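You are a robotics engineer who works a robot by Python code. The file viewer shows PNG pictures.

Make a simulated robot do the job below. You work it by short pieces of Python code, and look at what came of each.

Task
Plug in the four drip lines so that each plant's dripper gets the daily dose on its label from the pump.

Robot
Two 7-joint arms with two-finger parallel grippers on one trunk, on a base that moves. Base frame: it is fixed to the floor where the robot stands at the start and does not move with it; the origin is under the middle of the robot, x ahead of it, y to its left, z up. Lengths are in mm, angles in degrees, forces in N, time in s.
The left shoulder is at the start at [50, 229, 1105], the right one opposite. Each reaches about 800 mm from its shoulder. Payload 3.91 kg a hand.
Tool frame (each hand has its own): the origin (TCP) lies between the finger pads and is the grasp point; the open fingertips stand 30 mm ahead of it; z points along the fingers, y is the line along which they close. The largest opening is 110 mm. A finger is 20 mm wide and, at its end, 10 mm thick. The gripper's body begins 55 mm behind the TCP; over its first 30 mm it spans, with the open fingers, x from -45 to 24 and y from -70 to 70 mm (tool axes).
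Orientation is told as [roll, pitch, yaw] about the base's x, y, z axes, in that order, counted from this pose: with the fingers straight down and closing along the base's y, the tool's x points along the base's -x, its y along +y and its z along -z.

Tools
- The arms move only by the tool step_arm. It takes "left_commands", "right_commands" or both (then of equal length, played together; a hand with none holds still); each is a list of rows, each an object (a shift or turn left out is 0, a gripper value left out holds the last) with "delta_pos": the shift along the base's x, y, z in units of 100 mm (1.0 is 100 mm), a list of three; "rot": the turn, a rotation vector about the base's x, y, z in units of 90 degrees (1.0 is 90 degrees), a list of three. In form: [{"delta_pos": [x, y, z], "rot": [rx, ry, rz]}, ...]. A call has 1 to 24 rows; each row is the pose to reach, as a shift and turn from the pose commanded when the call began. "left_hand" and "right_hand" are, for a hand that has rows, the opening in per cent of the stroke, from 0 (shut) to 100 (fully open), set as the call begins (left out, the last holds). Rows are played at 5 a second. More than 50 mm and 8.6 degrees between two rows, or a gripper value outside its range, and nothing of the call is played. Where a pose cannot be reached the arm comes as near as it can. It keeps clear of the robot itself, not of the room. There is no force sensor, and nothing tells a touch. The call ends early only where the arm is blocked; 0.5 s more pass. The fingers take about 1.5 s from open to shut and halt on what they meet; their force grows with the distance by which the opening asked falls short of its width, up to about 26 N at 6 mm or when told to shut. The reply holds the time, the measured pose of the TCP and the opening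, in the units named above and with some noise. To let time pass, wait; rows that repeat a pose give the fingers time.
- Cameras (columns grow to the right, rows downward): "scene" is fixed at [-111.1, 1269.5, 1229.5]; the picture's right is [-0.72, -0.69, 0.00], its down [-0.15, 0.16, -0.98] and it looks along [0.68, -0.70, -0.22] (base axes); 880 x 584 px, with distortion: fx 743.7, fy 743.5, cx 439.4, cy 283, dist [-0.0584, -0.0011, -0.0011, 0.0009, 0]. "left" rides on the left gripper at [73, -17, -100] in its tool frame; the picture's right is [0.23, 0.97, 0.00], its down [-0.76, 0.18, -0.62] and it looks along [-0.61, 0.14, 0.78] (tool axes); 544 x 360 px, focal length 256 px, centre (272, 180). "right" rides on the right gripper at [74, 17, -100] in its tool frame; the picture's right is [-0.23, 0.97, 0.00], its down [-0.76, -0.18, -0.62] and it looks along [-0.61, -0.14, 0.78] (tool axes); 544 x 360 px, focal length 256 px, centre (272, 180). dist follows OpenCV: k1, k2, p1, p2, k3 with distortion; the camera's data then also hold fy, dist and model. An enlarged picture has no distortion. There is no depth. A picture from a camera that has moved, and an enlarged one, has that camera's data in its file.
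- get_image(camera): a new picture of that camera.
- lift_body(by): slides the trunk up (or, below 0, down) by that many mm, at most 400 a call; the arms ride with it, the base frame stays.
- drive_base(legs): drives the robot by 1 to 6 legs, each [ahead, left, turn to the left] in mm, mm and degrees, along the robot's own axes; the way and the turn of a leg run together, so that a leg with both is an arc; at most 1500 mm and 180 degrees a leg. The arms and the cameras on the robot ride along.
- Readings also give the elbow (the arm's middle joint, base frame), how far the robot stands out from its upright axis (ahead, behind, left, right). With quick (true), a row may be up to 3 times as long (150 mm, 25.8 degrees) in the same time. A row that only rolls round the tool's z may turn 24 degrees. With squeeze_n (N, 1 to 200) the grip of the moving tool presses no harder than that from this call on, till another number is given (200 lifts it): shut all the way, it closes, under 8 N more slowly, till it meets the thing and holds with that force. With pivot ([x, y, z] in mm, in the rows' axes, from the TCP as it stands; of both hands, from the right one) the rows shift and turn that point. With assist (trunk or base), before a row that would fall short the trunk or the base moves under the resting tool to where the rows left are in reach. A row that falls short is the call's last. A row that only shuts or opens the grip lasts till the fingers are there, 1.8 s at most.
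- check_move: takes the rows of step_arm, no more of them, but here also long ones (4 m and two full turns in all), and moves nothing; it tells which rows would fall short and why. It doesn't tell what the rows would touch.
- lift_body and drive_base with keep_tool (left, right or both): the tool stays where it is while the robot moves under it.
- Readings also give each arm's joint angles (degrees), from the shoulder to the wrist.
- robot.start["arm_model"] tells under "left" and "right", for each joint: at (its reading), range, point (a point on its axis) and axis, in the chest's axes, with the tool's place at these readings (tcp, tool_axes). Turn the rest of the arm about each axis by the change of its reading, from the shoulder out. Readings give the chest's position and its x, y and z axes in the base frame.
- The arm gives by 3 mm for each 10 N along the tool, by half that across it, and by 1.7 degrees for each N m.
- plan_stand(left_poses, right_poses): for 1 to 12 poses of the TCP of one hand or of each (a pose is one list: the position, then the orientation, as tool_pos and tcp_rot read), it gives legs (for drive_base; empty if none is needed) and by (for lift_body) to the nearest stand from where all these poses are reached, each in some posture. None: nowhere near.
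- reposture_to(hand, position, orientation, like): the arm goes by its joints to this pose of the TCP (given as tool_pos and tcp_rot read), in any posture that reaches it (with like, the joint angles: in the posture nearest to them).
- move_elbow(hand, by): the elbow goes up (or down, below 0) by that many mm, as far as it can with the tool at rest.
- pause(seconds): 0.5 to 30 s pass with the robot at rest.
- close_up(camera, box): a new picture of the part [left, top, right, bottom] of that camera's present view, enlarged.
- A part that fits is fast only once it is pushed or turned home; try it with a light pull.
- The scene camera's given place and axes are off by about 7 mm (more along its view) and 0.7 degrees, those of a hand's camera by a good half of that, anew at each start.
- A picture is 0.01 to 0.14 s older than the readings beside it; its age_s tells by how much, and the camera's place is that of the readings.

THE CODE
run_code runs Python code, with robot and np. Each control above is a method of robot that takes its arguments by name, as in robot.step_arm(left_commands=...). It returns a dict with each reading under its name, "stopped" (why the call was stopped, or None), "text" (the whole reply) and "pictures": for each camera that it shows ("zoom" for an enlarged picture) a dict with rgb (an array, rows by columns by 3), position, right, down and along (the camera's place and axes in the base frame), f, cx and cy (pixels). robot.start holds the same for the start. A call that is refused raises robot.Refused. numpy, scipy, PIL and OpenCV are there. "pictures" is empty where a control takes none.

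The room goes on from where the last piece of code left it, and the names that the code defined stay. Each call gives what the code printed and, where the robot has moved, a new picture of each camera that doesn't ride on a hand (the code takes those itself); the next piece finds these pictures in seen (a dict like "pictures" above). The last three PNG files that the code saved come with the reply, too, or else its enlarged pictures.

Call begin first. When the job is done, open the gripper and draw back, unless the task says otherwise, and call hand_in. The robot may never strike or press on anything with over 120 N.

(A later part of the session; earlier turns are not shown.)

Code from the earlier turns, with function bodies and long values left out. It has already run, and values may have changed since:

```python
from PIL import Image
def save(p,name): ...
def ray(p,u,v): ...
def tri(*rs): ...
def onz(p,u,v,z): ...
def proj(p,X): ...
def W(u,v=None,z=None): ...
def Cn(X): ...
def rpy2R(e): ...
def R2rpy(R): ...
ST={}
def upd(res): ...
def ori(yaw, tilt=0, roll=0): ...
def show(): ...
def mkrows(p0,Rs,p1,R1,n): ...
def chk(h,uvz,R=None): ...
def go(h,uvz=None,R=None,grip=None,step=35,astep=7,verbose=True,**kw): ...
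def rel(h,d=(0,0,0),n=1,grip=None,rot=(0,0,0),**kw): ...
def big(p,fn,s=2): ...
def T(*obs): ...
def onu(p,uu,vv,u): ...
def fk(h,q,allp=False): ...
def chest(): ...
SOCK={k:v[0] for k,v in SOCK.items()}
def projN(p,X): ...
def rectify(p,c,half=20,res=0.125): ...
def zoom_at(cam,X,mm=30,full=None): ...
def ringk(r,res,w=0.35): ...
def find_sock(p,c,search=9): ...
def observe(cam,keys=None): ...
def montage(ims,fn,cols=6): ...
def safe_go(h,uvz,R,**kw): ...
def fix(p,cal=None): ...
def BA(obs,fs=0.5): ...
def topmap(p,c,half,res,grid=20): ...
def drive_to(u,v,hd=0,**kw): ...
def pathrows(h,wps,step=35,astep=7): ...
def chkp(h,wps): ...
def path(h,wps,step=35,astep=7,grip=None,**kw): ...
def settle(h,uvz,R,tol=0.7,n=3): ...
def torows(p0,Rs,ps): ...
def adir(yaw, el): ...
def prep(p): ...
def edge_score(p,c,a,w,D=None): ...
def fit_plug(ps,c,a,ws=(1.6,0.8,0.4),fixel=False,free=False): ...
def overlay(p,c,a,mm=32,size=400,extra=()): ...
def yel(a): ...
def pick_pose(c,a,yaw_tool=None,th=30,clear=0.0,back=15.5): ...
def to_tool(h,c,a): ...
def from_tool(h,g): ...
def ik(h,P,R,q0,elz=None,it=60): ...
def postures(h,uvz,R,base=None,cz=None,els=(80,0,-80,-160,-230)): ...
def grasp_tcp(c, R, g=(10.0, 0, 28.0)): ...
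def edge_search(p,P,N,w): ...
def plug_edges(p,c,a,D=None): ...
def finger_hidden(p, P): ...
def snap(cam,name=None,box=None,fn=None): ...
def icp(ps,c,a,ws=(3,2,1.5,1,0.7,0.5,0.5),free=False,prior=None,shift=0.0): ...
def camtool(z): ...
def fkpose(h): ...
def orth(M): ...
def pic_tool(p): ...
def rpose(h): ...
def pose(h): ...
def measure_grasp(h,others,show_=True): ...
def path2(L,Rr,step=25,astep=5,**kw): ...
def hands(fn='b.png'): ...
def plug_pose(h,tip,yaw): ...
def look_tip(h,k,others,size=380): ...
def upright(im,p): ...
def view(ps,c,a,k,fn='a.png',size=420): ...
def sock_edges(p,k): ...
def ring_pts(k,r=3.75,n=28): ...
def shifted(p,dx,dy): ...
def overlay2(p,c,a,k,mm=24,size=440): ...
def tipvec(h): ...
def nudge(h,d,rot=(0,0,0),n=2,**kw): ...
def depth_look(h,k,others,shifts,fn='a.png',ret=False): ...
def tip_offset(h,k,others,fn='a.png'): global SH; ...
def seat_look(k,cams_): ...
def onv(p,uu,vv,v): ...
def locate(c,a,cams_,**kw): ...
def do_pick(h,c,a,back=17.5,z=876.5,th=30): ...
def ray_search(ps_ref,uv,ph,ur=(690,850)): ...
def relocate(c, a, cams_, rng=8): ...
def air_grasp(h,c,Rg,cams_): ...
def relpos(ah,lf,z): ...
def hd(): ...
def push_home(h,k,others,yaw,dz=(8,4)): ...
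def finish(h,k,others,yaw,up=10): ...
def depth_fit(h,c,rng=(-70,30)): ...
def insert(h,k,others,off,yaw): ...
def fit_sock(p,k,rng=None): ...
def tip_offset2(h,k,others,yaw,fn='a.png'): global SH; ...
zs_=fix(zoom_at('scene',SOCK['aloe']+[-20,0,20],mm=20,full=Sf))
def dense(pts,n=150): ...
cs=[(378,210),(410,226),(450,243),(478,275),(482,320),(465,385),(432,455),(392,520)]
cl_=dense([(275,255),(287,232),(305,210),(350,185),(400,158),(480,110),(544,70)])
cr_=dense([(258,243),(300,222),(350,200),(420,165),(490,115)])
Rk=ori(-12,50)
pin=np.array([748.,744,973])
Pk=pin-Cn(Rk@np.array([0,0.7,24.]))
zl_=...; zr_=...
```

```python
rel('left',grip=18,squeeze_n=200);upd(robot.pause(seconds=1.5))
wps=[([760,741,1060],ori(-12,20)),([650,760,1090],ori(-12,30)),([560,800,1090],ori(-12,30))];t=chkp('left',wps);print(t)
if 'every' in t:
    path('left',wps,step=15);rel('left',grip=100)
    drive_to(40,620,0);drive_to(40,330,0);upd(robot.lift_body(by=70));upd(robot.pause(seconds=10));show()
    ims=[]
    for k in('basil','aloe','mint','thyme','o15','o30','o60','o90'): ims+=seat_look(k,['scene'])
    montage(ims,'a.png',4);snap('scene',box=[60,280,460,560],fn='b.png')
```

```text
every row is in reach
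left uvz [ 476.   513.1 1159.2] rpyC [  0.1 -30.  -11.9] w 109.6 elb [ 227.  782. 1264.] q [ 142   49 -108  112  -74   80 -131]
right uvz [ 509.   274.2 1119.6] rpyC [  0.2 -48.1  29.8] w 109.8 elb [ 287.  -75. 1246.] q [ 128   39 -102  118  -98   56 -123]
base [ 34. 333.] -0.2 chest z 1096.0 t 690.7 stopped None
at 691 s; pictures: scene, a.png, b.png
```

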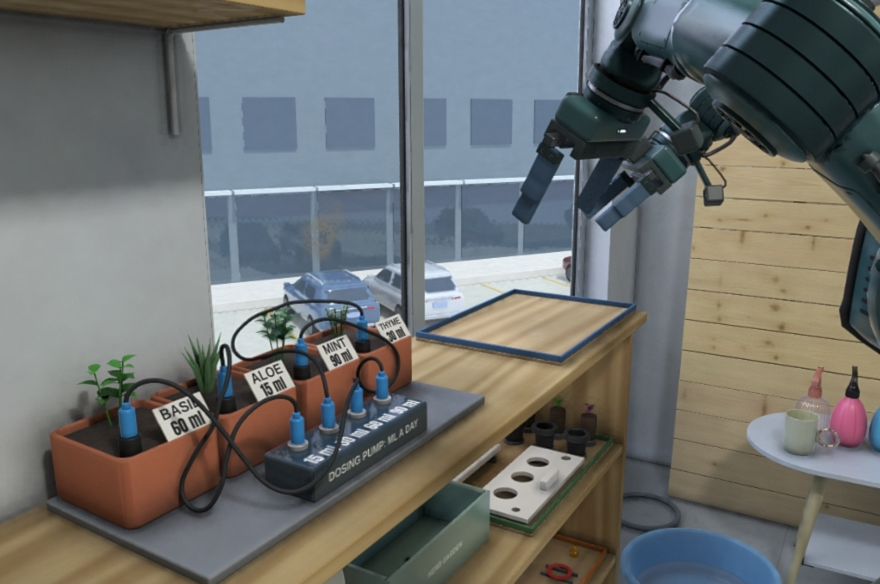

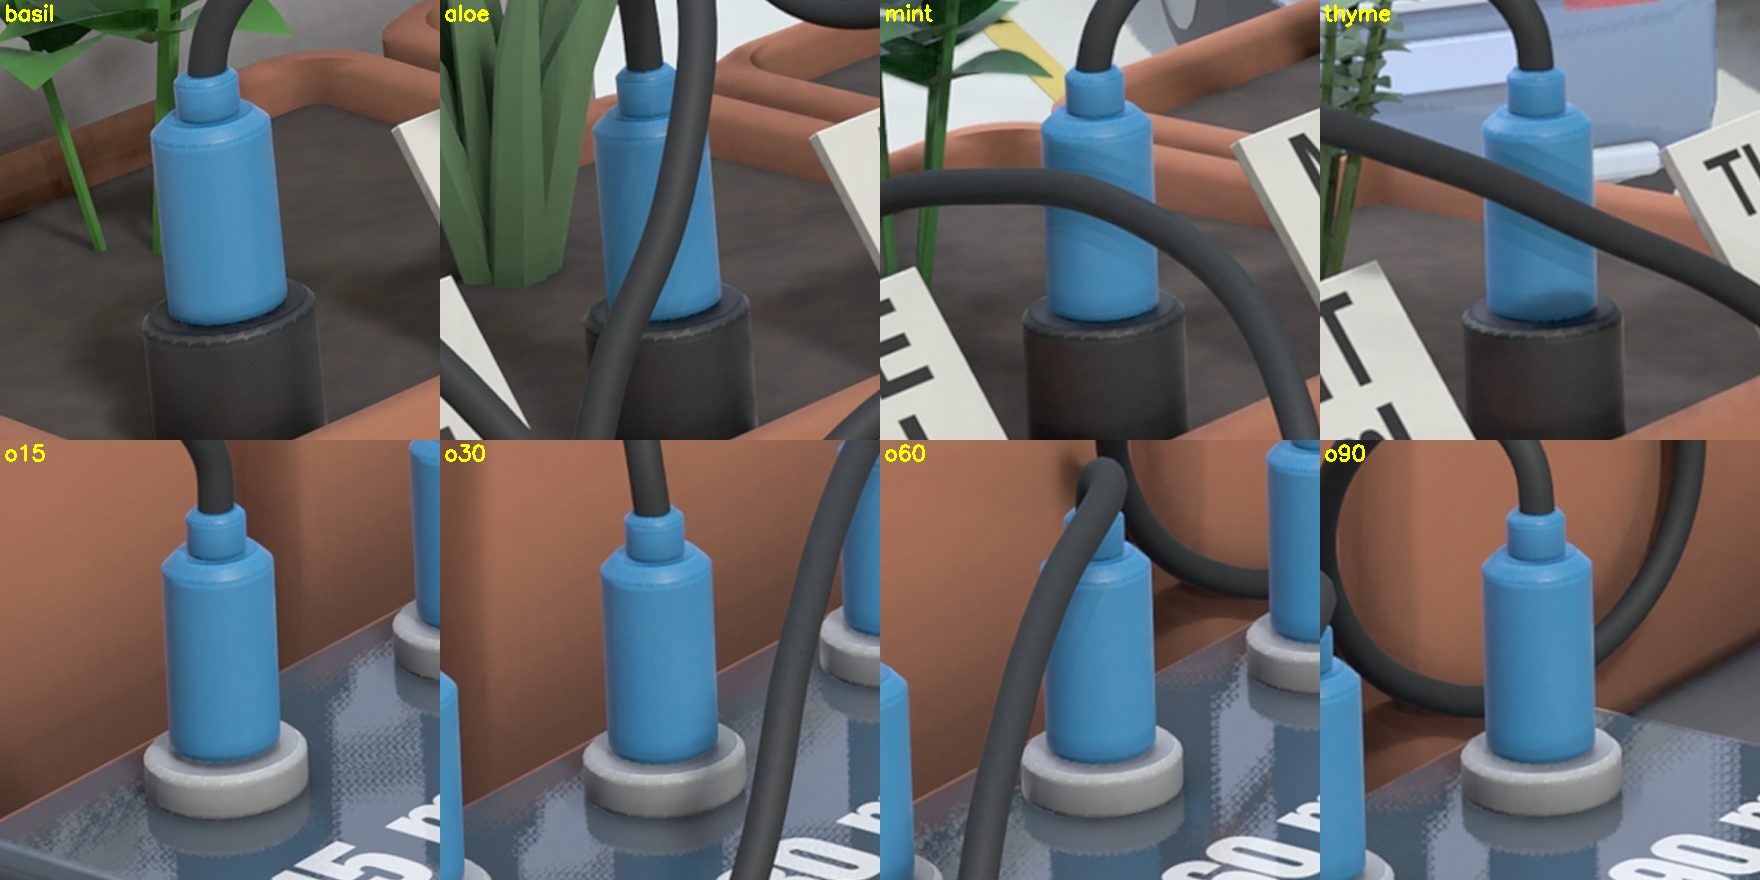

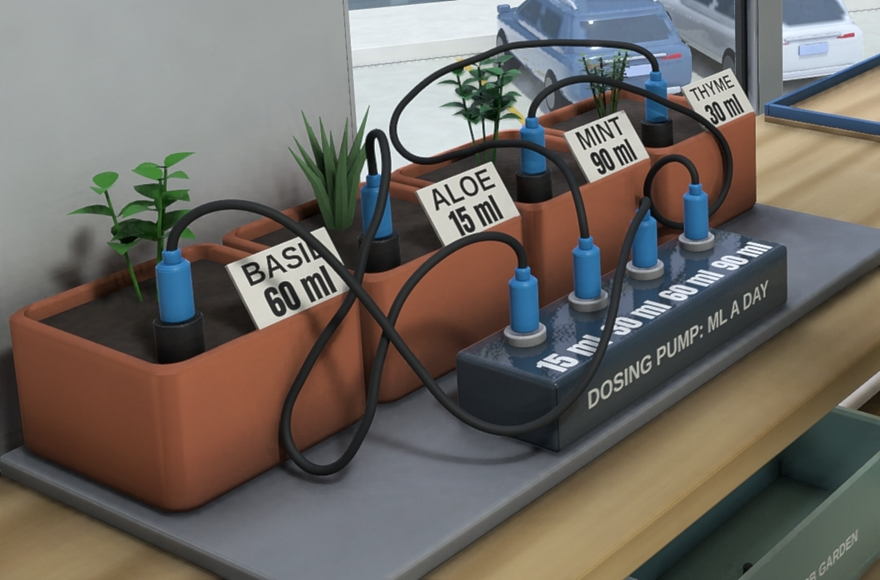

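Request:
hand_in()

```text
Handed in.
```

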